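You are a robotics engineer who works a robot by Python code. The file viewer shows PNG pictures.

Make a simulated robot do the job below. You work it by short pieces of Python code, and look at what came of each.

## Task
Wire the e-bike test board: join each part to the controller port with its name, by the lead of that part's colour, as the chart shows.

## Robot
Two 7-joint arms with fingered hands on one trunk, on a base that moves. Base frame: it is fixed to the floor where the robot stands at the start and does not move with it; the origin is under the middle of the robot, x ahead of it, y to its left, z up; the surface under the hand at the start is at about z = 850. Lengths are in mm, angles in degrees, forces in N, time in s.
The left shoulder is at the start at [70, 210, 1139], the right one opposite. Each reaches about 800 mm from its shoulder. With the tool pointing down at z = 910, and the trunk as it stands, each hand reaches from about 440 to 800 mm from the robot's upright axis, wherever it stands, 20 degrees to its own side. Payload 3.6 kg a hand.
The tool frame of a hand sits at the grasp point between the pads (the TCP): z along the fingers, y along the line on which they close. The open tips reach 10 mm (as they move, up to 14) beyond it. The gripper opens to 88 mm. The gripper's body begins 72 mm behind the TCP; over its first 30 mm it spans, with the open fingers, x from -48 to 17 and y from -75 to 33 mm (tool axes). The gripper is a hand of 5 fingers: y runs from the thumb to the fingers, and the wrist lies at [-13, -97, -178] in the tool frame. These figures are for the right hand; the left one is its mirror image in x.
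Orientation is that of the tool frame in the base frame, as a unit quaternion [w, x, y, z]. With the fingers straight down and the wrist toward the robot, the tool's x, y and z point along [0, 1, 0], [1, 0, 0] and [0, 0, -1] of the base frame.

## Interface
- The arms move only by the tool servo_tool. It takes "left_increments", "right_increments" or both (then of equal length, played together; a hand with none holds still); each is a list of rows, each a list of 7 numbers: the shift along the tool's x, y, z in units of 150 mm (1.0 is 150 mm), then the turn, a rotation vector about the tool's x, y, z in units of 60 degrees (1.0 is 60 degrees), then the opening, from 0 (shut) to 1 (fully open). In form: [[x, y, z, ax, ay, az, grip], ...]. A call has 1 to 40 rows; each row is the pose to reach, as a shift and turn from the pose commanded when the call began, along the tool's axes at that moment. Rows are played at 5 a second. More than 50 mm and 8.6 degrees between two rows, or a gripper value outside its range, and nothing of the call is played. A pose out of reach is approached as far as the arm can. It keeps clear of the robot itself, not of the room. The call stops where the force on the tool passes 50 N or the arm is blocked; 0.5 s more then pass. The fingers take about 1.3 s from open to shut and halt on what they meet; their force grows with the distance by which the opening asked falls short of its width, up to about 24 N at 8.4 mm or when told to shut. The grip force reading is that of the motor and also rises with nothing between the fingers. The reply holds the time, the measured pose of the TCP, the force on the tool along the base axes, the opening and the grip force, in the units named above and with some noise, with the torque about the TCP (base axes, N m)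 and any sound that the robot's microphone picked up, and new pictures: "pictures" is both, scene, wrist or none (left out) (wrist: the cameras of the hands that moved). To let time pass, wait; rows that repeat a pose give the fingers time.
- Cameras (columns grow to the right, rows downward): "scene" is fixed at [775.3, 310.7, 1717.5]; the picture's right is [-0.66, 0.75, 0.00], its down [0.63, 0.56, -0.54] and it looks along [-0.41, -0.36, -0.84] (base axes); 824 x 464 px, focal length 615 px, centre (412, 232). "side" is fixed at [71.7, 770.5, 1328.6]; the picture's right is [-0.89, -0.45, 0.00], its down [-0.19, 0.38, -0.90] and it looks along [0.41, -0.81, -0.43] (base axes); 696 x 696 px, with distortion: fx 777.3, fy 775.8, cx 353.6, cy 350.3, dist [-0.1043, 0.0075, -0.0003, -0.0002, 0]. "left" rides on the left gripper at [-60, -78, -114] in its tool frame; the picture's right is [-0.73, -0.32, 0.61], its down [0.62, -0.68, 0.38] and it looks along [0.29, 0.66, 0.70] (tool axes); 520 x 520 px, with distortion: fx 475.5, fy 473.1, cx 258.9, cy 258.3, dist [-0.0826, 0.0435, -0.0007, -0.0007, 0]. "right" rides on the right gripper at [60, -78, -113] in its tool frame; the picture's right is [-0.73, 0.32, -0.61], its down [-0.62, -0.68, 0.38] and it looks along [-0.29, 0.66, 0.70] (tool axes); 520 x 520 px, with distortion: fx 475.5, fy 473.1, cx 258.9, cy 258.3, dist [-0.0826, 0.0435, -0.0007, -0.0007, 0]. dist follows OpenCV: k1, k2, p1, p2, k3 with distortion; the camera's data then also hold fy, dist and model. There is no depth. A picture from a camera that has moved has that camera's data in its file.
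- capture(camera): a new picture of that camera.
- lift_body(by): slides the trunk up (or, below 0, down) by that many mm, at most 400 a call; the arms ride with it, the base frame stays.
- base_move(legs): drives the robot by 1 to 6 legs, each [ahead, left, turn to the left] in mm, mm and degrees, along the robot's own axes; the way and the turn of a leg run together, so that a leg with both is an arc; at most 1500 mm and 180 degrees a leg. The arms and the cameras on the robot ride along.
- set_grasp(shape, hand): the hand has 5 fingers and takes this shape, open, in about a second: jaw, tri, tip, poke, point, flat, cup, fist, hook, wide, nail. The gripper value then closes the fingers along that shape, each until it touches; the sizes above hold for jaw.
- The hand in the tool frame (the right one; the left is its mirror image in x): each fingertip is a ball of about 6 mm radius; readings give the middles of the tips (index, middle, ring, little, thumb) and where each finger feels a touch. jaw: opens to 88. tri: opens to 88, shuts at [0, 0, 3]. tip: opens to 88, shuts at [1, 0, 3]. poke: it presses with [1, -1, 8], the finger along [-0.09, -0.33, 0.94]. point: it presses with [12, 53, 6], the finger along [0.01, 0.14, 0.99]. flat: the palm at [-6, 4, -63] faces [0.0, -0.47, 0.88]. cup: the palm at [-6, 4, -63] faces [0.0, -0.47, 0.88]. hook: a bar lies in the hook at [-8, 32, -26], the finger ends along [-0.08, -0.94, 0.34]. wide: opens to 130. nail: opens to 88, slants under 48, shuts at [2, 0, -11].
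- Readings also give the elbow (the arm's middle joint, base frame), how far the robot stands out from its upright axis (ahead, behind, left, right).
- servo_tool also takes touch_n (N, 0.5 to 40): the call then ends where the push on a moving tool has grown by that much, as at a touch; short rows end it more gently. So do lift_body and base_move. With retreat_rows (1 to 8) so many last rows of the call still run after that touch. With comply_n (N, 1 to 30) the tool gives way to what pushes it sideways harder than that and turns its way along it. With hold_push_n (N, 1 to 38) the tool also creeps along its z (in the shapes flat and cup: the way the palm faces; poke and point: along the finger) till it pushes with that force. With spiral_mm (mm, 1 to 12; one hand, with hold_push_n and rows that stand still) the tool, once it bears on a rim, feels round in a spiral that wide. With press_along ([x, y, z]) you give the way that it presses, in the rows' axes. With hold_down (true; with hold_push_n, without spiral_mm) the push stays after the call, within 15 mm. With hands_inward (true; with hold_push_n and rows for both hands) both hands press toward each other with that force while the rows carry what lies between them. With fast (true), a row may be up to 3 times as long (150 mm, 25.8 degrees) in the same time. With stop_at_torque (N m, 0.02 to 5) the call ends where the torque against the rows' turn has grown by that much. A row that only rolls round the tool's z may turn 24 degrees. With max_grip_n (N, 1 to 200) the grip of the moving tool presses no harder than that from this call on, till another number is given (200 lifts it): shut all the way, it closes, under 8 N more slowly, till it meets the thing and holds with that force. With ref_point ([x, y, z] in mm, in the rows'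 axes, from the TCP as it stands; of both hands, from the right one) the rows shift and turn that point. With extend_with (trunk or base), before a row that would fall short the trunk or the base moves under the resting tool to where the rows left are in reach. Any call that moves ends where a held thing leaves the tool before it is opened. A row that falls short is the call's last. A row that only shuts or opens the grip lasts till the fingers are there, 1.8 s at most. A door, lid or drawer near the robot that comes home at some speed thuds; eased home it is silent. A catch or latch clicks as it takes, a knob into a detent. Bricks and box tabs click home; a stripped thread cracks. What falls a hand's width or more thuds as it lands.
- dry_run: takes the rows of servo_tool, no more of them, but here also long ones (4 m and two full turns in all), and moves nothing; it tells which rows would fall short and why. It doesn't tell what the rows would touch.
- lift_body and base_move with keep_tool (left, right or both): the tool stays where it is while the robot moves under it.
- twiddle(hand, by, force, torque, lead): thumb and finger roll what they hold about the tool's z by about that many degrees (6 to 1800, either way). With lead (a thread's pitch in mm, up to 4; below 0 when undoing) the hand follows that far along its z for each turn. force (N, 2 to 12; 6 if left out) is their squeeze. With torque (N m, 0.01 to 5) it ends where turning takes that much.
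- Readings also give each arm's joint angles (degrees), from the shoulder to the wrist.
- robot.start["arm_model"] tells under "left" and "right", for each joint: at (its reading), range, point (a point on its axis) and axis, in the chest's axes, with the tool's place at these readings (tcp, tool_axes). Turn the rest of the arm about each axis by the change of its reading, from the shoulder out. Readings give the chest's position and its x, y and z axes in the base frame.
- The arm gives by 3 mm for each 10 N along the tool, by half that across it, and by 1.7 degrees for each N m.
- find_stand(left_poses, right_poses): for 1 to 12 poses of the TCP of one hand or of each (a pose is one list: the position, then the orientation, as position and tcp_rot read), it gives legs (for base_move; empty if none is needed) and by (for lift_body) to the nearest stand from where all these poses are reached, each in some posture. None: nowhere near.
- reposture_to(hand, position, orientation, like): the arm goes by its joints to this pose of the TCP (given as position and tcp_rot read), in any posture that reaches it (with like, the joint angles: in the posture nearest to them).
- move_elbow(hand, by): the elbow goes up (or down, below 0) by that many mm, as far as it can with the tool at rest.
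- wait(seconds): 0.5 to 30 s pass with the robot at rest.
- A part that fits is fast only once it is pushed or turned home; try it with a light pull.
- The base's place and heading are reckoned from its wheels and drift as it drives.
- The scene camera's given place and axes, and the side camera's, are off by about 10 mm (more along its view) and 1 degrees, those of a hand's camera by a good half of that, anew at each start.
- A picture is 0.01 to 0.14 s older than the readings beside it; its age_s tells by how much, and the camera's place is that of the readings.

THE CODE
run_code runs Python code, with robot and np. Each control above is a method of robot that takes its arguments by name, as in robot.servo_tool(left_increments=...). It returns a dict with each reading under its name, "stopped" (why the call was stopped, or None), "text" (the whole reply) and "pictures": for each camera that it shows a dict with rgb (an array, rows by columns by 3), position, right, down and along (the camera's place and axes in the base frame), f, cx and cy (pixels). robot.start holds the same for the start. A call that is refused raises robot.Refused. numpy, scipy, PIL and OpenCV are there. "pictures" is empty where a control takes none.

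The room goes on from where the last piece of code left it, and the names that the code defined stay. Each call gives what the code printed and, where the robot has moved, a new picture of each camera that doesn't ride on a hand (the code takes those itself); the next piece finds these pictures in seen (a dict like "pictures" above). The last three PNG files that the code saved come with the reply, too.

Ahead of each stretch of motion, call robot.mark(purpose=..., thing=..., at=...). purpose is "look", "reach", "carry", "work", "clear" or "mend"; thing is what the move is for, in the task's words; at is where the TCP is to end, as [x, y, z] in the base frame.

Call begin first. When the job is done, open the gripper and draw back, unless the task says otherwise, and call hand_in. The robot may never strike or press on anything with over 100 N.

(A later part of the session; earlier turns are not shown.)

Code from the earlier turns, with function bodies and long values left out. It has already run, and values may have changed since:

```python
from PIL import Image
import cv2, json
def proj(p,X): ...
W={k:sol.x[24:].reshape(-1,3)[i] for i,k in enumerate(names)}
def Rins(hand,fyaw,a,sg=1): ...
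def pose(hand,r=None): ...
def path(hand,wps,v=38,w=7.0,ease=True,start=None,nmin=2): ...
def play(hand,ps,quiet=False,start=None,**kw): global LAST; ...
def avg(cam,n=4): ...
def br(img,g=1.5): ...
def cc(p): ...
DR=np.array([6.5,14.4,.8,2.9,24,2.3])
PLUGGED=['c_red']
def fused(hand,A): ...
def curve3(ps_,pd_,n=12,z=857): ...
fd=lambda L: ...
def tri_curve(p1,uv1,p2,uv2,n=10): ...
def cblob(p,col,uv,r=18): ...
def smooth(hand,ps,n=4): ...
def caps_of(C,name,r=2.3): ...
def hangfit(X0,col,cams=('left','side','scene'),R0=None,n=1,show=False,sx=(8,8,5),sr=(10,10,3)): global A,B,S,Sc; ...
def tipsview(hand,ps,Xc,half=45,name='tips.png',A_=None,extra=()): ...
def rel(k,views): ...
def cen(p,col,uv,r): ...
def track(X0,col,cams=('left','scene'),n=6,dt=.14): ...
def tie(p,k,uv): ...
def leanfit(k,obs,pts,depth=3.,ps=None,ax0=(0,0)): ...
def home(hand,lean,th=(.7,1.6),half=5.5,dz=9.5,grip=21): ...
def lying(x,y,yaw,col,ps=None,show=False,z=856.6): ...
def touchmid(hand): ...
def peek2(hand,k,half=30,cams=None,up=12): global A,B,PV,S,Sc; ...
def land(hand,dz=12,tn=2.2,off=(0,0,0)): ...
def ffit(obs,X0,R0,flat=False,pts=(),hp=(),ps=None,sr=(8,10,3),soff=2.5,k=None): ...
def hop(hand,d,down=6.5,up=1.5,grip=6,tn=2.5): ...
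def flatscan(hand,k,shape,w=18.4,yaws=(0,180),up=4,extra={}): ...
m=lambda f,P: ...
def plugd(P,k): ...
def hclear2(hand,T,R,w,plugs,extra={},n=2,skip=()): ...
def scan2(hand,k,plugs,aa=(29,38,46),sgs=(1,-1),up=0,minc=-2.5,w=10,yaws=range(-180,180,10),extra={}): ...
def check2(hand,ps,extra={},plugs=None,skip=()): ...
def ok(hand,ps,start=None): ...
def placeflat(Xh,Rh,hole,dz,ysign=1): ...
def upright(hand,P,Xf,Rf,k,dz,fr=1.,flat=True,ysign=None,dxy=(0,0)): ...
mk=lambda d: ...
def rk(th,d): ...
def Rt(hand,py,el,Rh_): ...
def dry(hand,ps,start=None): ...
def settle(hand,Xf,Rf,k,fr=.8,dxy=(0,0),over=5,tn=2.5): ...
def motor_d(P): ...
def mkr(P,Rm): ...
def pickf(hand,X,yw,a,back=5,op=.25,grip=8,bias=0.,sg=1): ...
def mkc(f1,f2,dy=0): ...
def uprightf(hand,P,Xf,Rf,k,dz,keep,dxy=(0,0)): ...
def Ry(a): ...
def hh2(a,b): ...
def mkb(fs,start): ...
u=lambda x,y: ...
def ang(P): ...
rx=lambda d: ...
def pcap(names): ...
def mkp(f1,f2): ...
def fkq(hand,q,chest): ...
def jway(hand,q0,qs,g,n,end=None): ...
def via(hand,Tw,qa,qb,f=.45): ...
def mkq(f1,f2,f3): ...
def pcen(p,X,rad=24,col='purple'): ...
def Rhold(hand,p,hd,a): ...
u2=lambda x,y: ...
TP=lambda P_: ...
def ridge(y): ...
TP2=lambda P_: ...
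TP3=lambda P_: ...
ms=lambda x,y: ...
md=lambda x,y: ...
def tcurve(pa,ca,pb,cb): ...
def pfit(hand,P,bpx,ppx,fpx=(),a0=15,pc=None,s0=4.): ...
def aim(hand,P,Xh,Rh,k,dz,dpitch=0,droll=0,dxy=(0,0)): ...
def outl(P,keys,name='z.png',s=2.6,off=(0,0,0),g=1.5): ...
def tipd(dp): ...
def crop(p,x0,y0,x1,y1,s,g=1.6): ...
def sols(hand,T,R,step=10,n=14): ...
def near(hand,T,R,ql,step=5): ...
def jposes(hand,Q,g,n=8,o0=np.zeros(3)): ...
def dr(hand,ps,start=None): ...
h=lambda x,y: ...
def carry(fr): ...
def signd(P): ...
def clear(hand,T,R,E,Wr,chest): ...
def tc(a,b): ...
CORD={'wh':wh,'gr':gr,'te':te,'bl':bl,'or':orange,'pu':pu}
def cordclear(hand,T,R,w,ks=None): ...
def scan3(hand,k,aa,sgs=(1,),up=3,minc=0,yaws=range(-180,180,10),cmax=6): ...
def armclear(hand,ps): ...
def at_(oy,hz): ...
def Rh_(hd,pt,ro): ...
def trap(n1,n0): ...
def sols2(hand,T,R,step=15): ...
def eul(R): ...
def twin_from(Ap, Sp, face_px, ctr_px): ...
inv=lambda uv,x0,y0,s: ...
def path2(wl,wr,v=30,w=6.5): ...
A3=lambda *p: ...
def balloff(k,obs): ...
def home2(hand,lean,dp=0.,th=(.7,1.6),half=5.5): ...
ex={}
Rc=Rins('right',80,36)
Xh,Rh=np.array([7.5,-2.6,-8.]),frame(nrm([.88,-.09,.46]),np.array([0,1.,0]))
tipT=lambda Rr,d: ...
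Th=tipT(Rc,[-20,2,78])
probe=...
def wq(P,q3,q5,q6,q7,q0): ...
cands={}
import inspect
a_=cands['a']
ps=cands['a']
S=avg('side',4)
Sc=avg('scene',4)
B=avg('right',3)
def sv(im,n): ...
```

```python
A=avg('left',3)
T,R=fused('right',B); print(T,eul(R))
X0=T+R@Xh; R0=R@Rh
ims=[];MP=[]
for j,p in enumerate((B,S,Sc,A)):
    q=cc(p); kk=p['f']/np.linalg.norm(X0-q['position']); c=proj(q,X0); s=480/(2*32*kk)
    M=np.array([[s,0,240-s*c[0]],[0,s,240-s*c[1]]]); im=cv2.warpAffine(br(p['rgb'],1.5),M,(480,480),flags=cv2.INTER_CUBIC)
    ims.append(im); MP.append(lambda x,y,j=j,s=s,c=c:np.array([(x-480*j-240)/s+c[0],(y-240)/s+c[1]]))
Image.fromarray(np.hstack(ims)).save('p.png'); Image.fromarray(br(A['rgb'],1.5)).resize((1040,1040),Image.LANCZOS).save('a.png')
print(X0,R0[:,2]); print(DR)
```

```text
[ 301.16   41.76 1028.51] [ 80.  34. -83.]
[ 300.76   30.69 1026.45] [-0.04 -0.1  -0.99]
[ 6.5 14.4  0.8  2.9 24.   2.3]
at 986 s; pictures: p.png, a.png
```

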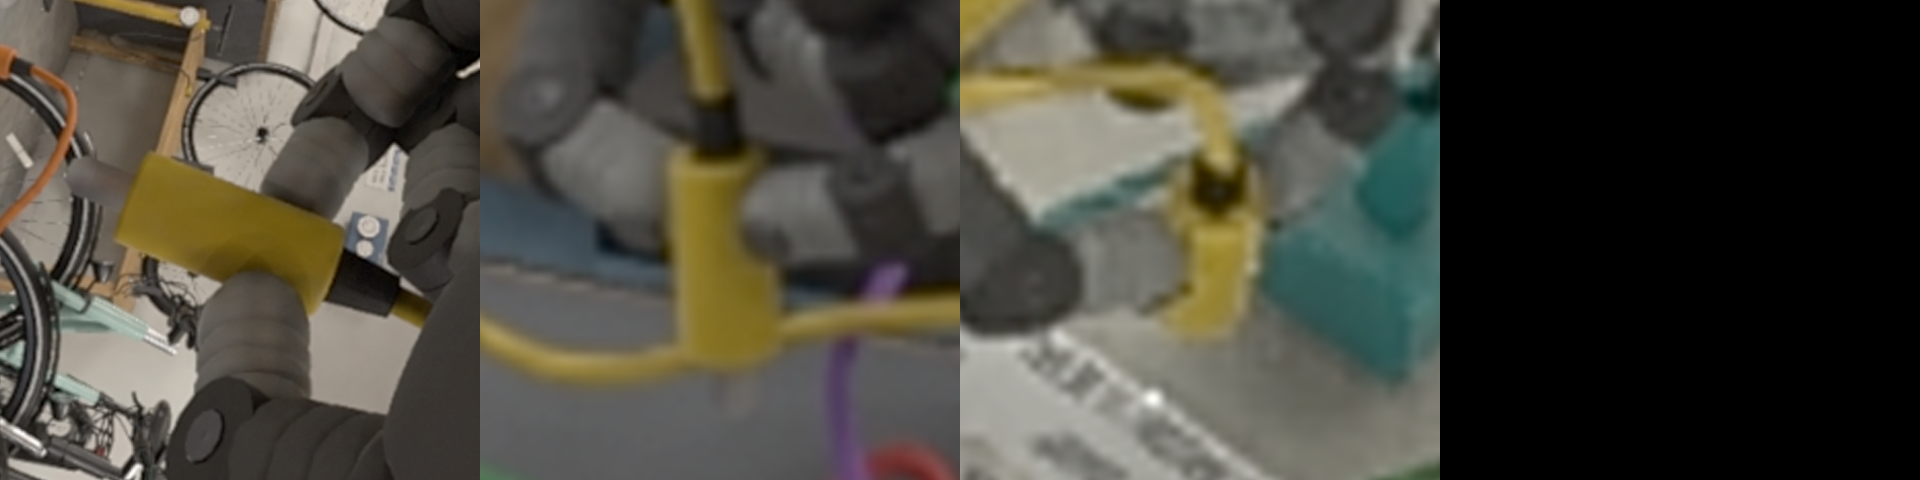

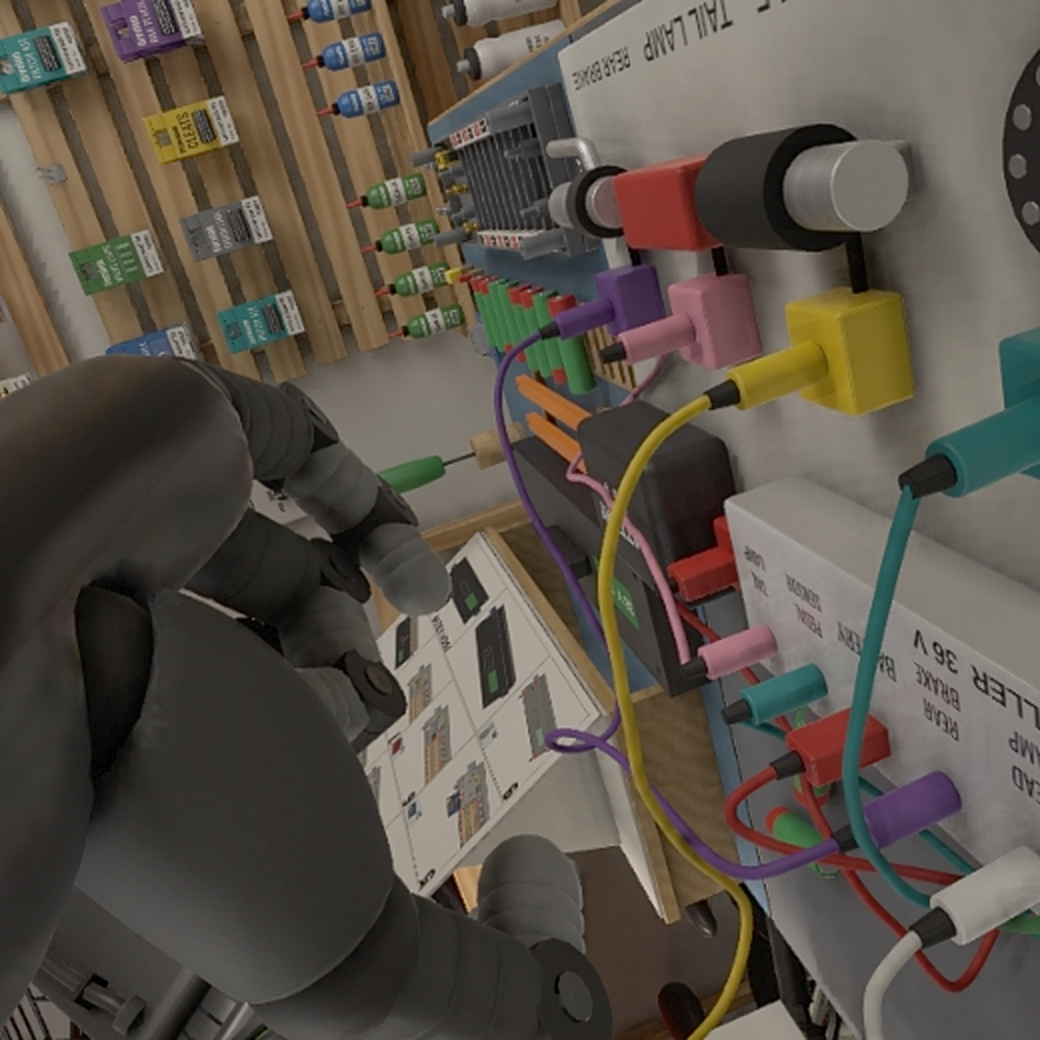

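```python
f0,f1,f2=MP[:3]
obs=[(B,'b',[f0(*x) for x in[(165,157),(200,168),(240,182),(330,215),(130,245),(160,258),(200,273),(135,190),(122,225),(343,240),(325,298)]]),
     (B,'p',[f0(*x) for x in[(88,156),(68,175),(85,196),(110,163),(105,201)]]),
     (S,'b',[f1(*x) for x in[(669,180),(674,250),(681,320),(779,300),(780,335),(730,368)]]),
     (S,'p',[f1(*x) for x in[(738,416)]]),
     (Sc,'b',[f2(*x) for x in[(1257,215),(1252,270),(1246,315),(1171,200),(1165,320),(1205,340)]])]
Xf,Rf,off=ffit(obs,X0,R0,False,ps=[B,S,Sc],k='c_yellow')
Xh=R.T@(Xf-T); Rh=R.T@Rf; print(Xh.round(1),Rh[:,2].round(2),np.degrees(np.arcsin(Rh[2,2])))
print((Rc@Rh[:,2]).round(2))
```

```text
ffit [-1.1  1.  -0.7 -3.9 -1.8  0.   1.2 -3.7  0.5] res [-1.1  0.2  0.8  0.9  0.6  1.6  1.5 -1.7 -1.  -2.1 -0.7 -0.3  0.2 -1.5 -0.2 -3.2  0.7  0.4 -0.5  0.5  0.2  0.4 -0.4 -1.9 -0.8  0.2 -0.9 -0.5  0.4] axis [-0.1  -0.05 -0.99]
   ball-hole [  3.1   2.4 108.1] centre [  5.2   3.5 129.2]
[ 7.9 -1.4 -7. ] [ 0.87 -0.02  0.49] 29.374701204261047
[ 0.   -0.12 -0.99]
at 986 s; pictures: fit.png
```

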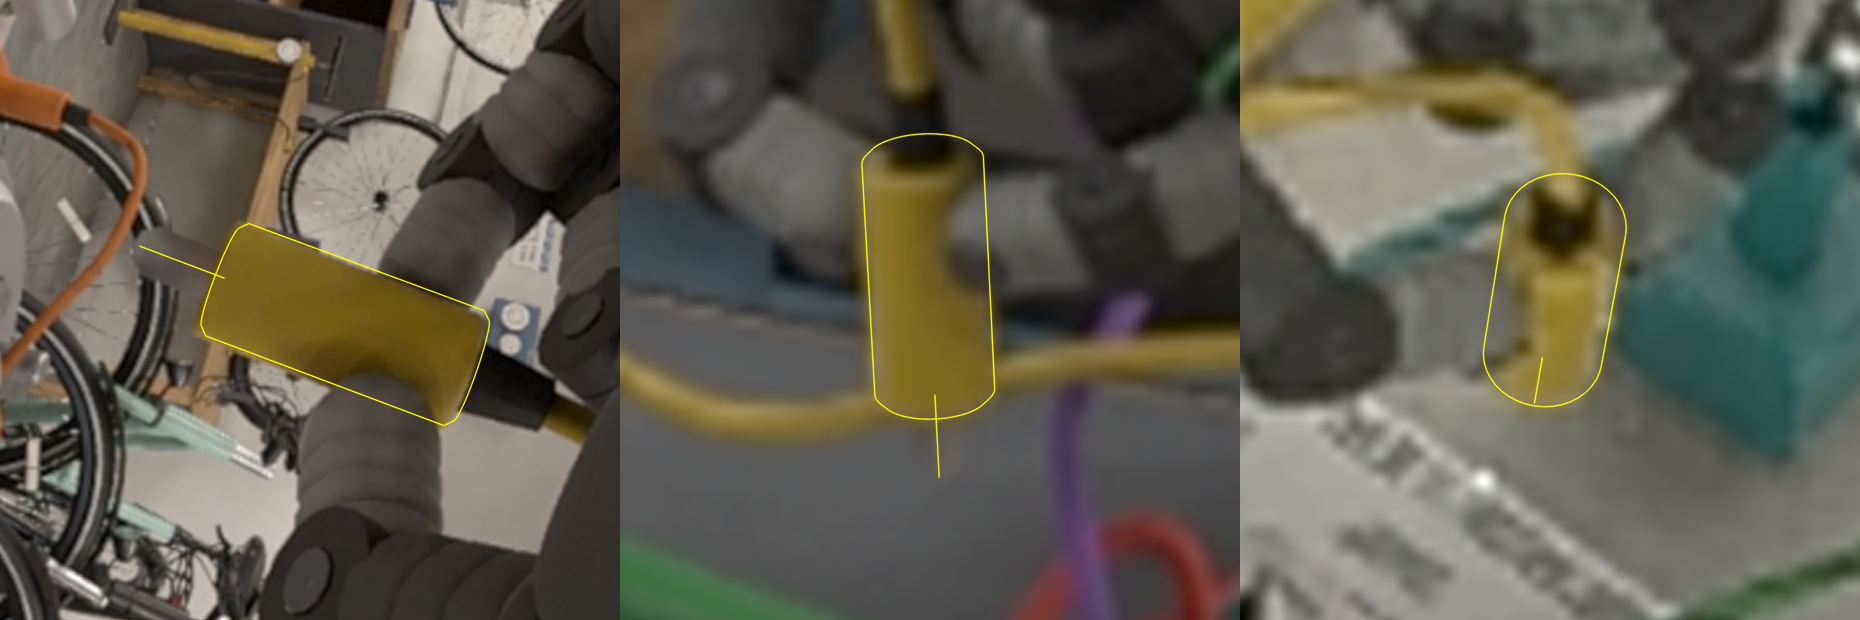

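```python
for hd in (74,80,86):
  for pt in (29,32,34,36):
    Rr=Rins('right',hd,pt); T_=tipT(Rr,np.array([0,0,-9.6]))
    print(hd,pt,(Rr@Rh[:,2]).round(2),hclear2('right',T_,Rr,10,PLUGGED,{},3),cordclear('right',T_,Rr,10))
print({k:np.round(v).tolist() for k,v in CORD.items()})
```

```text
74 29 [ 0.02  0.   -1.  ] [(5.5, 'in_c_purple', 62), (6.6, 'in_c_white', 35), (12.7, 'in_c_red', 68)] {'wh': (0, 47), 'gr': (-8, 5), 'te': (1, 61), 'bl': (30, 41), 'or': (62, 39), 'pu': (-11, 68), 'r1': (-7, 75), 'r2': (-5, 68), 't1': (-2, 75), 'pi': (45, 78), 'ye': (-6, 73)}
74 32 [ 0.01 -0.05 -1.  ] [(9.2, 'in_c_purple', 62), (9.3, 'in_c_white', 35), (14.4, 'ctl', 0)] {'wh': (0, 47), 'gr': (-7, 5), 'te': (5, 61), 'bl': (27, 41), 'or': (58, 39), 'pu': (-6, 68), 'r1': (-3, 75), 'r2': (0, 68), 't1': (3, 75), 'pi': (44, 78), 'ye': (-3, 74)}
74 34 [-0.   -0.08 -1.  ] [(11.2, 'in_c_white', 35), (11.5, 'in_c_purple', 62), (14.3, 'ctl', 0)] {'wh': (1, 47), 'gr': (-6, 5), 'te': (7, 61), 'bl': (25, 41), 'or': (56, 39), 'pu': (-3, 68), 'r1': (0, 75), 'r2': (4, 68), 't1': (7, 75), 'pi': (45, 78), 'ye': (-1, 74)}
74 36 [-0.01 -0.12 -0.99] [(13.0, 'in_c_white', 35), (13.9, 'in_c_purple', 62), (14.2, 'ctl', 0)] {'wh': (1, 47), 'gr': (-6, 6), 'te': (10, 61), 'bl': (23, 41), 'or': (54, 51), 'pu': (0, 68), 'r1': (3, 75), 'r2': (8, 68), 't1': (11, 75), 'pi': (46, 78), 'ye': (2, 74)}
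80 29 [ 0.02  0.   -1.  ] [(4.1, 'in_c_purple', 61), (6.0, 'in_c_white', 35), (14.4, 'ctl', 0)] {'wh': (-2, 47), 'gr': (-7, 5), 'te': (1, 60), 'bl': (31, 41), 'or': (64, 39), 'pu': (-12, 62), 'r1': (-1, 74), 'r2': (1, 68), 't1': (4, 75), 'pi': (56, 70), 'ye': (5, 68)}
80 32 [ 0.01 -0.05 -1.  ] [(8.1, 'in_c_purple', 61), (8.9, 'in_c_white', 35), (14.4, 'ctl', 0)] {'wh': (-1, 47), 'gr': (-8, 5), 'te': (5, 60), 'bl': (29, 41), 'or': (61, 39), 'pu': (-7, 62), 'r1': (3, 75), 'r2': (6, 68), 't1': (9, 75), 'pi': (61, 77), 'ye': (11, 74)}
80 34 [ 0.01 -0.08 -1.  ] [(10.1, 'in_c_white', 60), (10.8, 'in_c_purple', 61), (14.3, 'ctl', 0)] {'wh': (-1, 47), 'gr': (-8, 5), 'te': (8, 60), 'bl': (27, 41), 'or': (59, 51), 'pu': (-4, 62), 'r1': (4, 75), 'r2': (10, 68), 't1': (13, 75), 'pi': (62, 77), 'ye': (12, 74)}
80 36 [ 0.   -0.12 -0.99] [(10.4, 'in_c_white', 60), (13.6, 'in_c_purple', 61), (14.2, 'ctl', 0)] {'wh': (0, 47), 'gr': (-7, 5), 'te': (10, 60), 'bl': (25, 41), 'or': (56, 51), 'pu': (0, 62), 'r1': (7, 75), 'r2': (14, 68), 't1': (18, 75), 'pi': (63, 77), 'ye': (14, 74)}
86 29 [ 0.02  0.01 -1.  ] [(2.4, 'in_c_purple', 61), (5.9, 'in_c_white', 35), (14.4, 'ctl', 0)] {'wh': (-4, 47), 'gr': (-8, 3), 'te': (0, 60), 'bl': (33, 42), 'or': (66, 0), 'pu': (-9, 62), 'r1': (2, 74), 'r2': (7, 63), 't1': (11, 75), 'pi': (65, 69), 'ye': (12, 68)}
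86 32 [ 0.02 -0.05 -1.  ] [(6.7, 'in_c_purple', 61), (7.3, 'in_c_white', 60), (14.4, 'ctl', 0)] {'wh': (-3, 47), 'gr': (-7, 3), 'te': (4, 11), 'bl': (30, 42), 'or': (63, 51), 'pu': (-5, 62), 'r1': (5, 75), 'r2': (13, 63), 't1': (17, 75), 'pi': (72, 69), 'ye': (18, 68)}
86 34 [ 0.02 -0.08 -1.  ] [(7.4, 'in_c_white', 60), (9.6, 'in_c_purple', 61), (14.3, 'ctl', 0)] {'wh': (-2, 47), 'gr': (-7, 5), 'te': (6, 11), 'bl': (28, 42), 'or': (61, 51), 'pu': (-2, 62), 'r1': (7, 75), 'r2': (16, 68), 't1': (21, 75), 'pi': (77, 69), 'ye': (22, 68)}
86 36 [ 0.01 -0.12 -0.99] [(7.8, 'in_c_white', 60), (12.5, 'in_c_purple', 61), (14.2, 'ctl', 0)] {'wh': (-2, 47), 'gr': (-7, 5), 'te': (9, 11), 'bl': (26, 42), 'or': (58, 51), 'pu': (2, 62), 'r1': (9, 75), 'r2': (20, 68), 't1': (25, 75), 'pi': (78, 75), 'ye': (27, 68)}
{'wh': [[294.0, -8.0, 935.0], [300.0, -0.0, 950.0], [307.0, 15.0, 958.0], [315.0, 31.0, 961.0], [323.0, 47.0, 960.0], [337.0, 64.0, 958.0], [339.0, 75.0, 953.0], [340.0, 96.0, 946.0], [345.0, 119.0, 936.0], [349.0, 146.0, 925.0], [352.0, 169.0, 917.0], [345.0, 215.0, 915.0], [325.0, 235.0, 930.0], [285.0, 225.0, 935.0], [230.0, 205.0, 915.0], [180.0, 184.0, 922.0]], 'gr': [[329.0, -31.0, 896.0], [313.0, -14.0, 904.0], [298.0, -2.0, 907.0], [285.0, 12.0, 912.0], [274.0, 24.0, 918.0], [260.0, 34.0, 923.0], [244.0, 47.0, 932.0], [219.0, 65.0, 943.0], [185.0, 82.0, 945.0], [177.0, 87.0, 925.0]], 'te': [[184.0, -6.0, 923.0], [210.0, -17.0, 927.0], [239.0, -25.0, 932.0], [265.0, -32.0, 934.0], [291.0, -35.0, 930.0], [312.0, -39.0, 922.0], [329.0, -39.0, 908.0], [338.0, -37.0, 894.0]], 'bl': [[294.0, 64.0, 935.0], [301.0, 68.0, 949.0], [319.0, 76.0, 956.0], [338.0, 85.0, 954.0], [359.0, 98.0, 946.0], [384.0, 115.0, 932.0], [400.0, 118.0, 917.0], [440.0, 157.0, 880.0], [458.0, 147.0,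 869.0], [452.0, 125.0, 885.0], [410.0, 135.0, 910.0], [350.0, 160.0, 940.0], [300.0, 183.0, 945.0], [285.0, 188.0, 925.0]], 'or': [[294.0, 100.0, 935.0], [290.0, 112.0, 957.0], [283.0, 160.0, 958.0], [280.0, 215.0, 950.0], [300.0, 265.0, 925.0], [334.0, 295.0, 901.0]], 'pu': [[294.0, -44.0, 935.0], [296.0, -44.0, 934.0], [300.0, -49.0, 950.0], [305.0, -65.0, 954.0], [309.0, -79.0, 952.0], [311.0, -105.0, 949.0], [313.0, -131.0, 949.0], [318.0, -158.0, 948.0], [325.0, -187.0, 952.0], [345.0, -225.0, 975.0], [355.0, -240.0, 950.0]], 'r1': [[284.0, -204.0, 925.0], [304.0, -187.0, 910.0], [322.0, -159.0, 906.0], [330.0, -130.0, 912.0], [340.0, -105.0, 920.0], [366.0, -89.0, 914.0], [391.0, -82.0, 900.0], [423.0, -80.0, 872.0], [385.0, -55.0, 868.0], [345.0, -30.0, 878.0]], 'r2': [[294.0, -80.0, 935.0], [302.0, -78.0, 950.0], [316.0, -61.0, 932.0], [323.0, -45.0, 908.0], [333.0, -32.0, 883.0]], 't1': [[294.0, -116.0, 933.0], [305.0, -117.0, 924.0], [324.0, -115.0, 916.0], [342.0, -113.0, 906.0], [365.0, -102.0, 893.0], [395.0, -60.0, 875.0], [390.0, -10.0, 855.0], [350.0, -5.0, 853.0]], 'pi': [[294.0, -152.0, 933.0], [285.0, -200.0, 920.0], [275.0, -290.0, 915.0], [285.0, -370.0, 905.0]], 'ye': [[177.0, -103.0, 925.0], [194.0, -96.0, 954.0], [229.0, -95.0, 966.0], [263.0, -96.0, 967.0], [294.0, -99.0, 964.0], [315.0, -101.0, 952.0], [327.0, -106.0, 932.0], [334.0, -114.0, 906.0], [345.0, -122.0, 895.0]]}
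at 986 s; pictures: none, as the robot has not moved
```

```python
Rc=Rins('right',80,35)
wp=[(tipT(Rc,np.array(d,float)),Rc,0) for d in ([-18,2,85],[-22,2,62],[-20,2,40],[-5,1,19],[0,0,9])]
ps=path('right',wp,v=11,w=4)
check2('right',ps,{})
for p_,R_,g in ps: print(p_.round(), cordclear('right',p_,R_,10,('wh','gr','te','pu','bl')))
if ok('right',ps):
    r=play('right',ps,max_grip_n=7)
    m_=peek2('right','c_yellow')
sv(crop(S,400,260,640,480,5,1.4)[0],'s.png'); sv(crop(Sc,370,120,590,300,6,1.4)[0],'sc.png')
```

```text
right 12 margin [37, 36, 35, 36, 37, 38, 38, 38, 39, 39, 39, 39]
  clear [((19.0, 'in_c_blue', 0), 11), ((20.7, 'in_c_blue', 0), 10), ((25.6, 'in_c_blue', 0), 9), ((31.8, 'in_c_white', 17), 8)]
[ 297.   41. 1025.] {'wh': (60, 12), 'gr': (96, 3), 'te': (108, 9), 'bl': (79, 12), 'pu': (79, 75)}
[ 289.   42. 1018.] {'wh': (55, 12), 'gr': (87, 3), 'te': (101, 9), 'bl': (74, 12), 'pu': (74, 75)}
[ 281.   43. 1011.] {'wh': (50, 13), 'gr': (77, 3), 'te': (93, 9), 'bl': (69, 12), 'pu': (70, 75)}
[ 276.   43. 1002.] {'wh': (43, 14), 'gr': (67, 3), 'te': (85, 9), 'bl': (62, 12), 'pu': (62, 75)}
[274.  43. 992.] {'wh': (33, 15), 'gr': (57, 3), 'te': (75, 9), 'bl': (54, 12), 'pu': (52, 75)}
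[273.  43. 981.] {'wh': (23, 15), 'gr': (47, 3), 'te': (65, 10), 'bl': (47, 12), 'pu': (42, 75)}
[274.  43. 970.] {'wh': (13, 15), 'gr': (37, 3), 'te': (55, 10), 'bl': (40, 12), 'pu': (33, 75)}
[277.  43. 960.] {'wh': (2, 15), 'gr': (28, 3), 'te': (46, 10), 'bl': (34, 12), 'pu': (27, 75)}
[283.  42. 951.] {'wh': (-7, 15), 'gr': (22, 3), 'te': (38, 11), 'bl': (31, 12), 'pu': (26, 75)}
[289.  42. 942.] {'wh': (0, 14), 'gr': (16, 3), 'te': (30, 11), 'bl': (28, 0), 'pu': (25, 62)}
[293.  41. 935.] {'wh': (6, 17), 'gr': (11, 3), 'te': (24, 11), 'bl': (25, 0), 'pu': (18, 62)}
[295.  41. 932.] {'wh': (3, 35), 'gr': (9, 3), 'te': (21, 11), 'bl': (25, 0), 'pu': (15, 62)}
every row is in reach
t 988.6 right pos [294.8, 42.5, 930.3] F [-0.1, 0.5, 0.8] M [0.0, -0.01, -0.01] w 7.7 gf 3.4 q [67.7, 23.7, -128.6, 91.8, -12.5, 31.9, -16.0] chest 1382.7 stopped None
   > right_touch: [[2.3, 4.5, -10.2], -, -, -, [3.3, -8.3, -11.4]]
   > right joints allow a turn about the tool's z of: [210.0, -40.0]
right c_white [106.  45.] right c_yellow [194. 270.] right c_blue [250. 409.] right c_orange [288. 503.] side c_purple [1152.  102.] side c_white [1040.  256.] side c_yellow [921. 420.] side c_blue [795. 593.] scene c_white [1250.  168.] scene c_yellow [1537.  379.] scene c_blue [1833.  595.]
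at 989 s; pictures: scene, side, peek.png, s.png, sc.png
```

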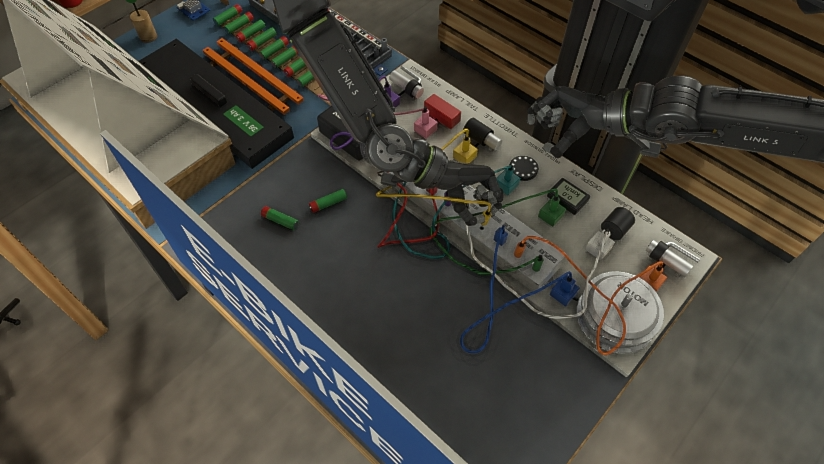

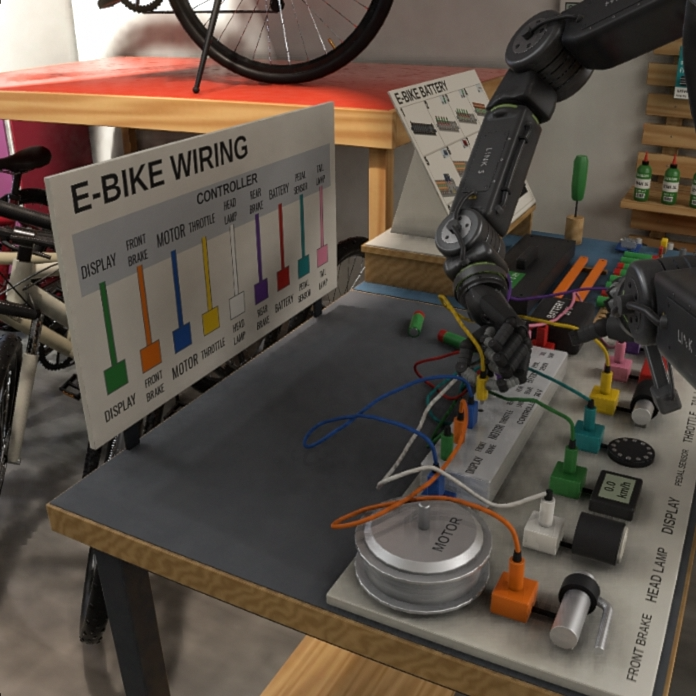

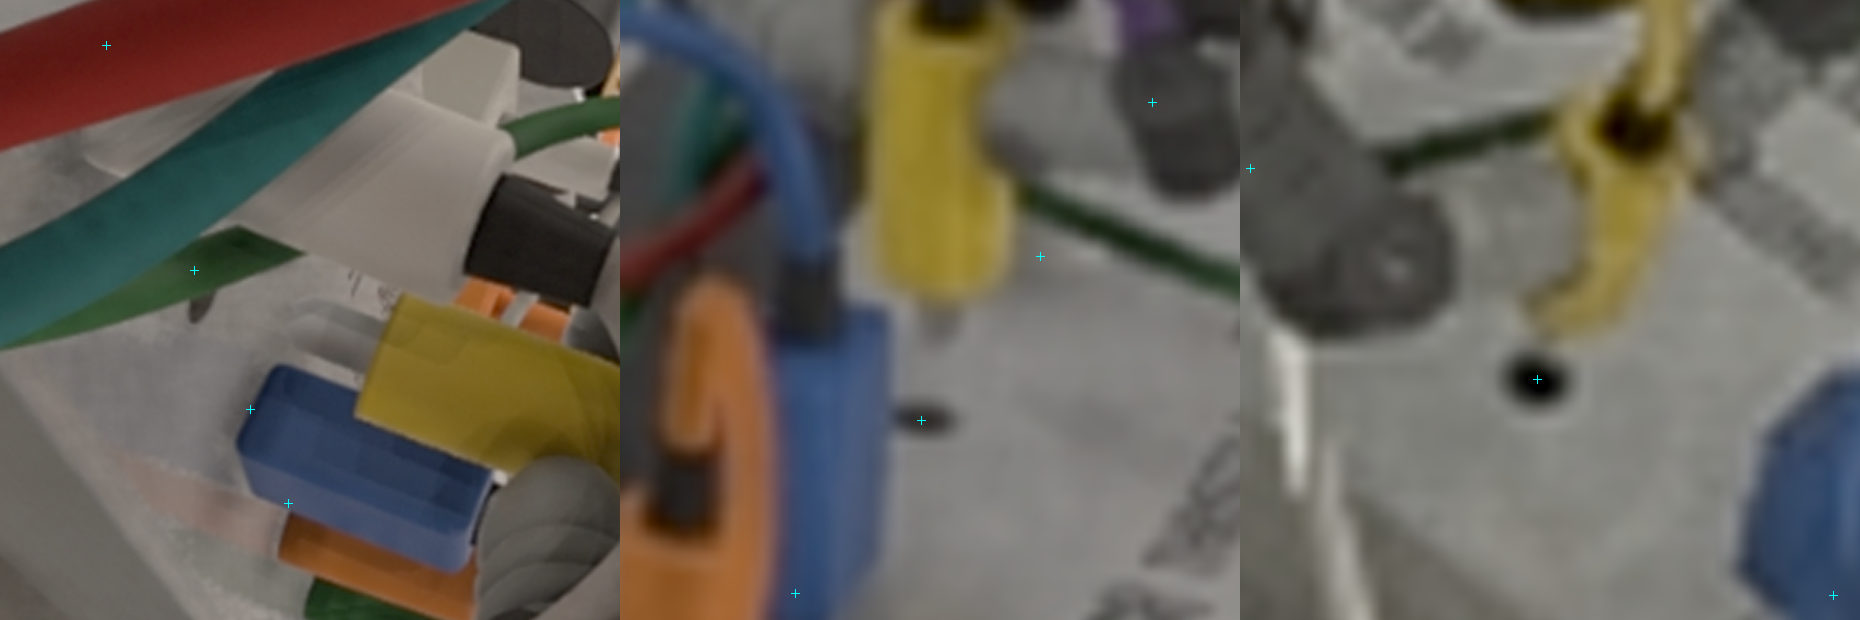

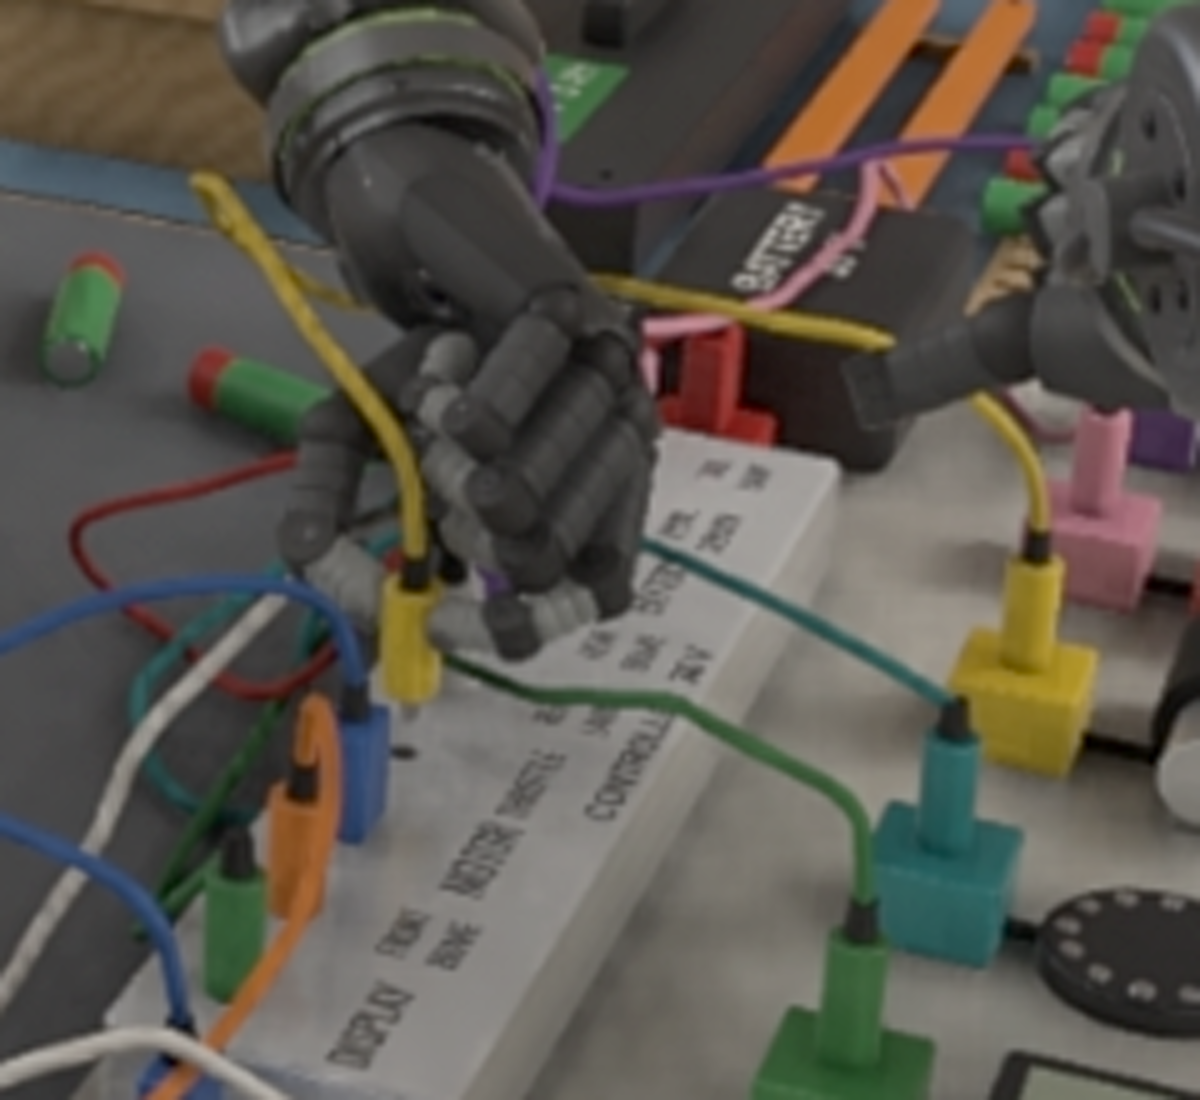

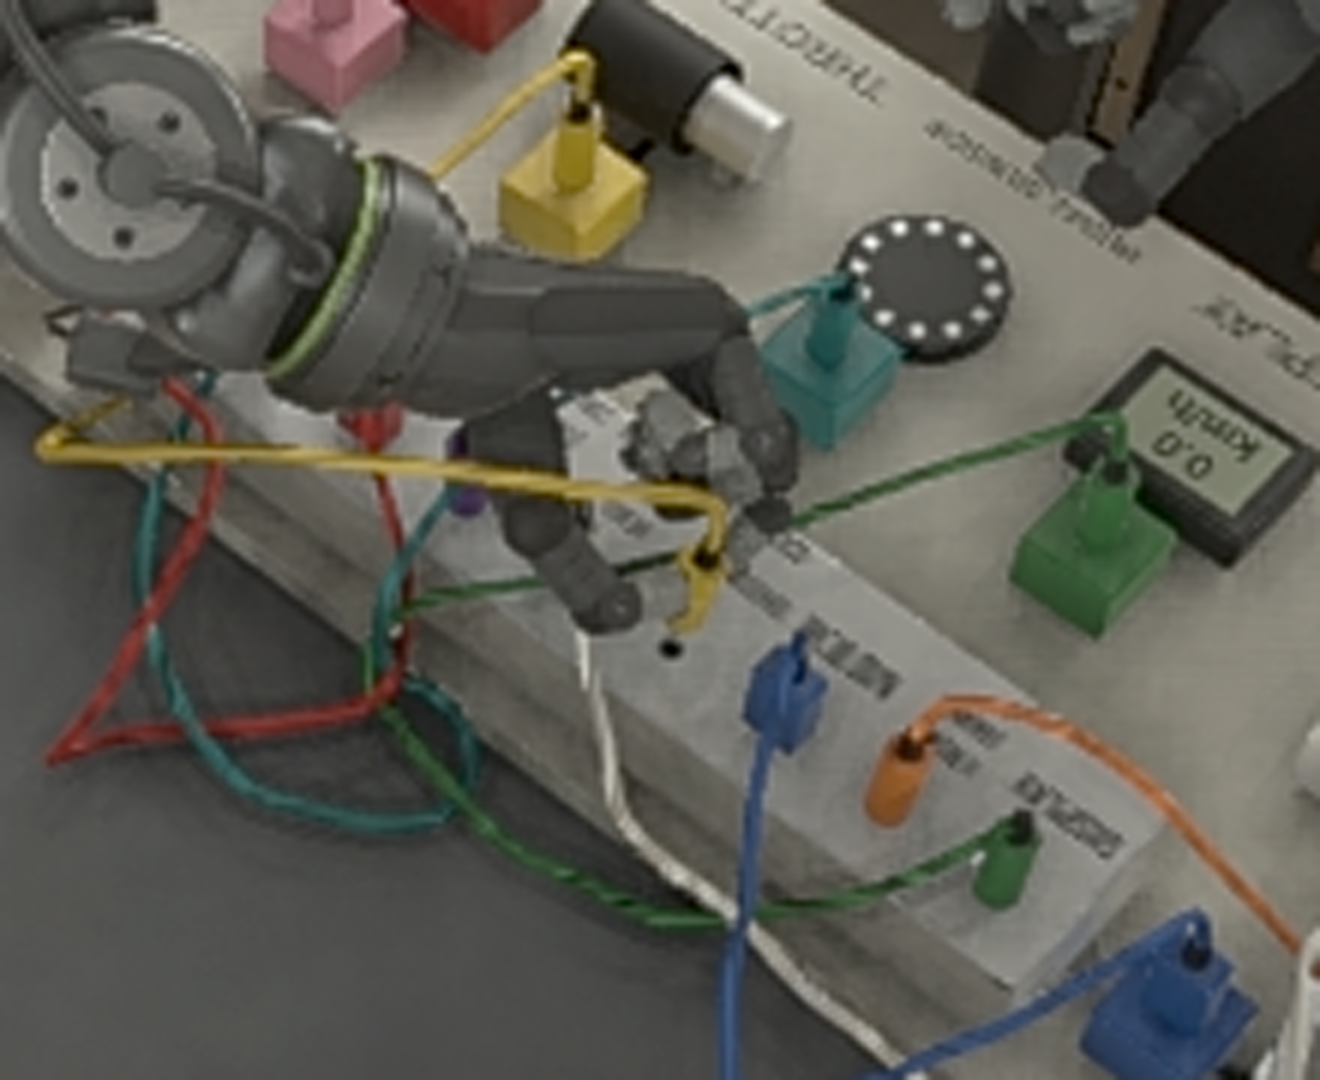

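```python
f0,f1,f2=m_
T,R=fused('right',B); X0=T+R@Xh; R0=R@Rh
obs=[(B,'b',[f0(*x) for x in[(415,296),(470,311),(560,341),(615,362),(370,422),(430,443),(490,466),(388,318),(366,375)]]),
     (S,'b',[f1(*x) for x in[(872,50),(872,130),(874,250),(1014,200),(1011,265),(942,305)]]),
     (Sc,'b',[f2(*x) for x in[(1692,150),(1556,130),(1660,250),(1632,315),(1522,305),(1572,345)]])]
Xf,Rf,off=ffit(obs,X0,R0,False,pts=[(B,f0(311,330),21.3,1.),(S,f1(938,318),21.3,.5)],hp=[(B,f0(204.5,293),W['c_yellow'],1.)],ps=[B,S,Sc],k='c_yellow')
x=balloff('c_yellow',[(B,f0(311,330),f0(204.5,293)),(S,f1(938,318),f1(923,419))])
print(T,(X0+21.3*R0[:,2]-W['c_yellow']).round(1))
sv(crop(B,130,270,260,400,9,1.8)[0],'b.png')
```

```text
ffit [-1.  -1.6 -0.3  0.6 -0.8  0.  -0.8 -3.  -1. ] res [-2.  -0.   0.7 -0.  -0.3 -0.6  0.  -0.2 -0.1  2.1  1.  -1.1  0.5  0.9  0.8 -0.8 -0.2 -0.  -0.  -0.2  1.4  0.8 -0.7 -0.9  1.3  0.   0.2] axis [ 0.02 -0.09 -1.  ]
   ball-hole [-0.7  1.  11. ] centre [-1.1  2.9 32.2]
ball-hole [-0.1 -0.  11.1] res [ 0.1  -0.23 -0.5   0.01] sv [2.12 2.01 0.66]
[294.71  43.   931.34] [ 0.   2.3 11.2]
at 989 s; pictures: fit.png, b.png
```

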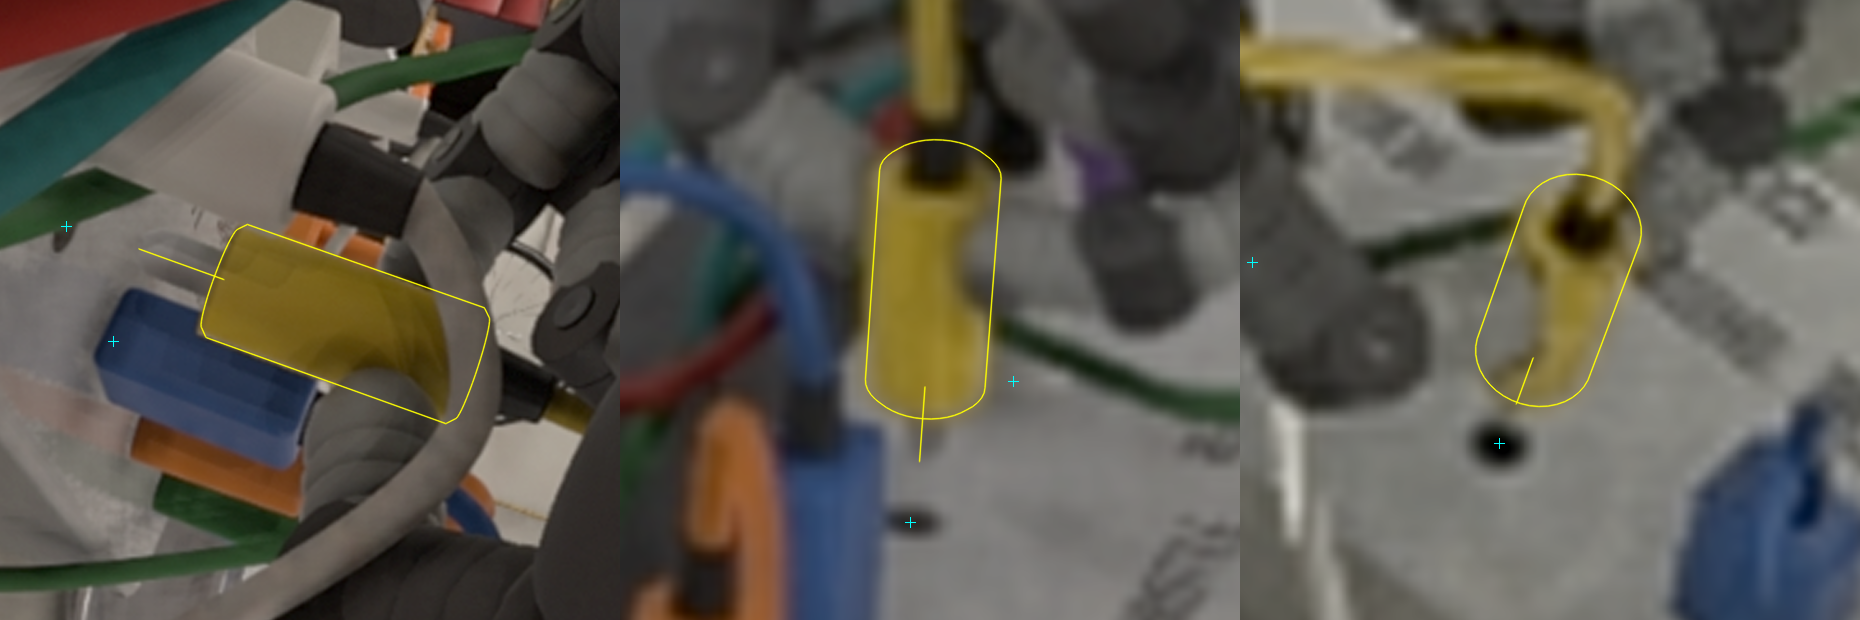

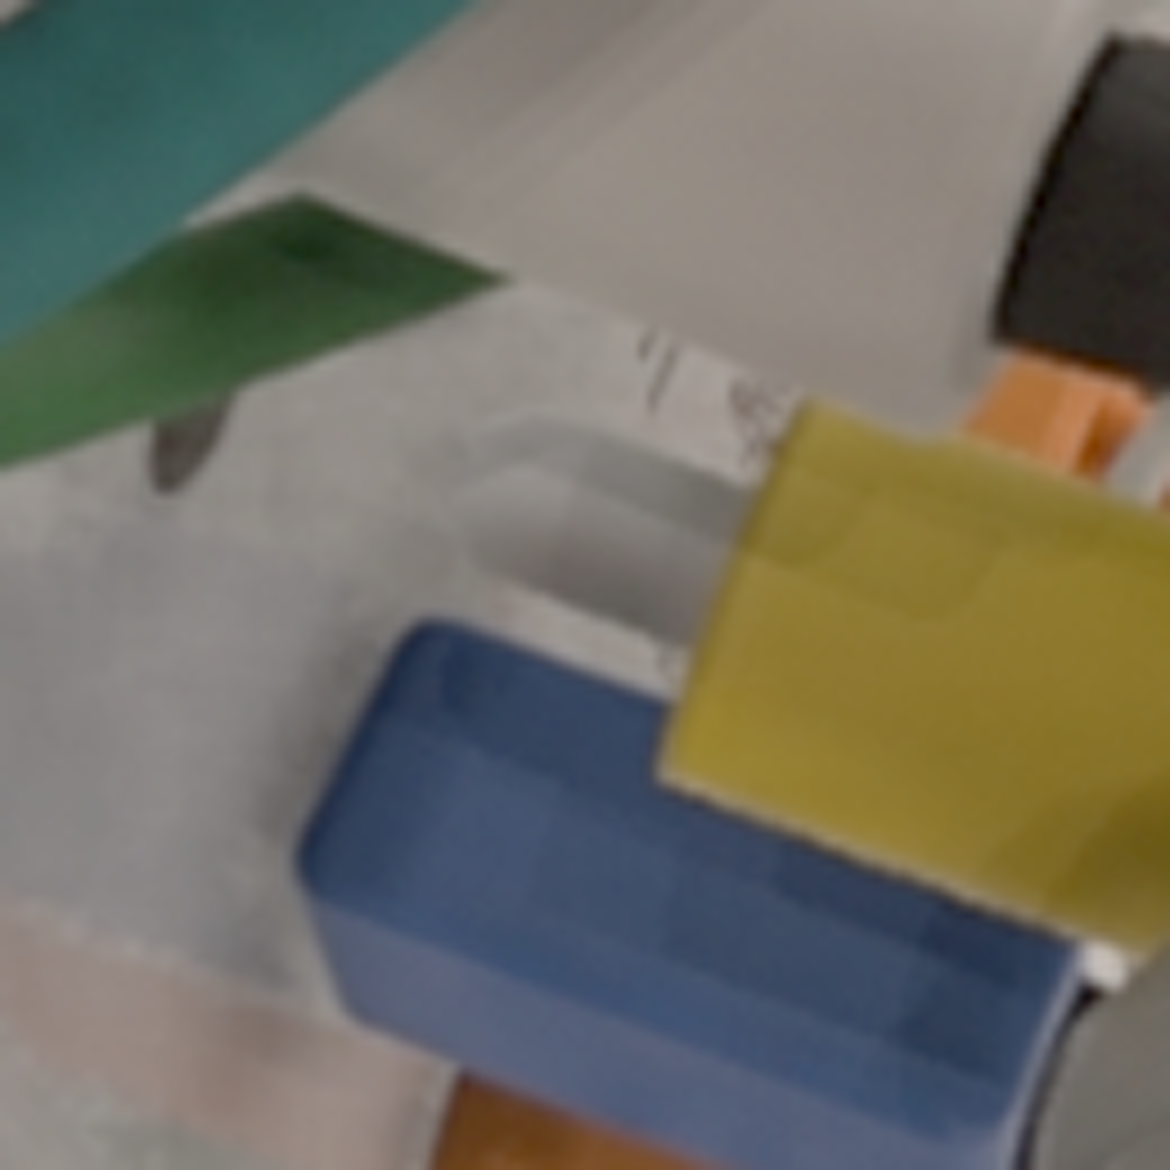

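```python
T,R=fused('right',B); o=np.array([1.0,-1.1,0])
r=play('right',[(T+o+[0,0,-3],R,0),(T+o+[0,0,-6],R,0),(T+o+[0,0,-8.5],R,0),(T+o+[0,0,-10.5],R,0),(T+o+[0,0,-12],R,0)],start=(T,R),touch_n=2.5,max_grip_n=7)
m_=peek2('right','c_yellow'); T2,R2=fused('right',B); print((T2-T).round(1))
```

```text
t 990.7 right pos [295.4, 39.7, 919.8] F [-0.1, 1.0, 0.4] M [0.01, -0.04, -0.03] w 7.1 gf 4.5 q [66.1, 23.3, -128.2, 89.3, -12.7, 33.1, -16.8] chest 1382.7 stopped stopped in row 5 (right hand): the force on the tool changed by as much as was asked; the commanded pose now lies on the row's line, as far along as the tool got
   > right_touch: [[3.1, 4.0, -10.3], -, -, -, [1.7, -8.4, -10.6]]
   > right joints allow a turn about the tool's z of: [210.0, -40.0]
   > stopped in row 5 (right hand): the force on the tool changed by as much as was asked; the commanded pose now lies on the row's line, as far along as the tool got
right c_white [140.  62.] right c_yellow [193. 270.] right c_blue [226. 399.] right c_orange [249. 486.] side c_purple [1152.  102.] side c_white [1040.  256.] side c_yellow [921. 420.] side c_blue [795. 593.] scene c_white [1250.  168.] scene c_yellow [1537.  379.] scene c_blue [1833.  595.] 
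[  0.8  -2.8 -11.1]
at 991 s; pictures: scene, side, peek.png
```

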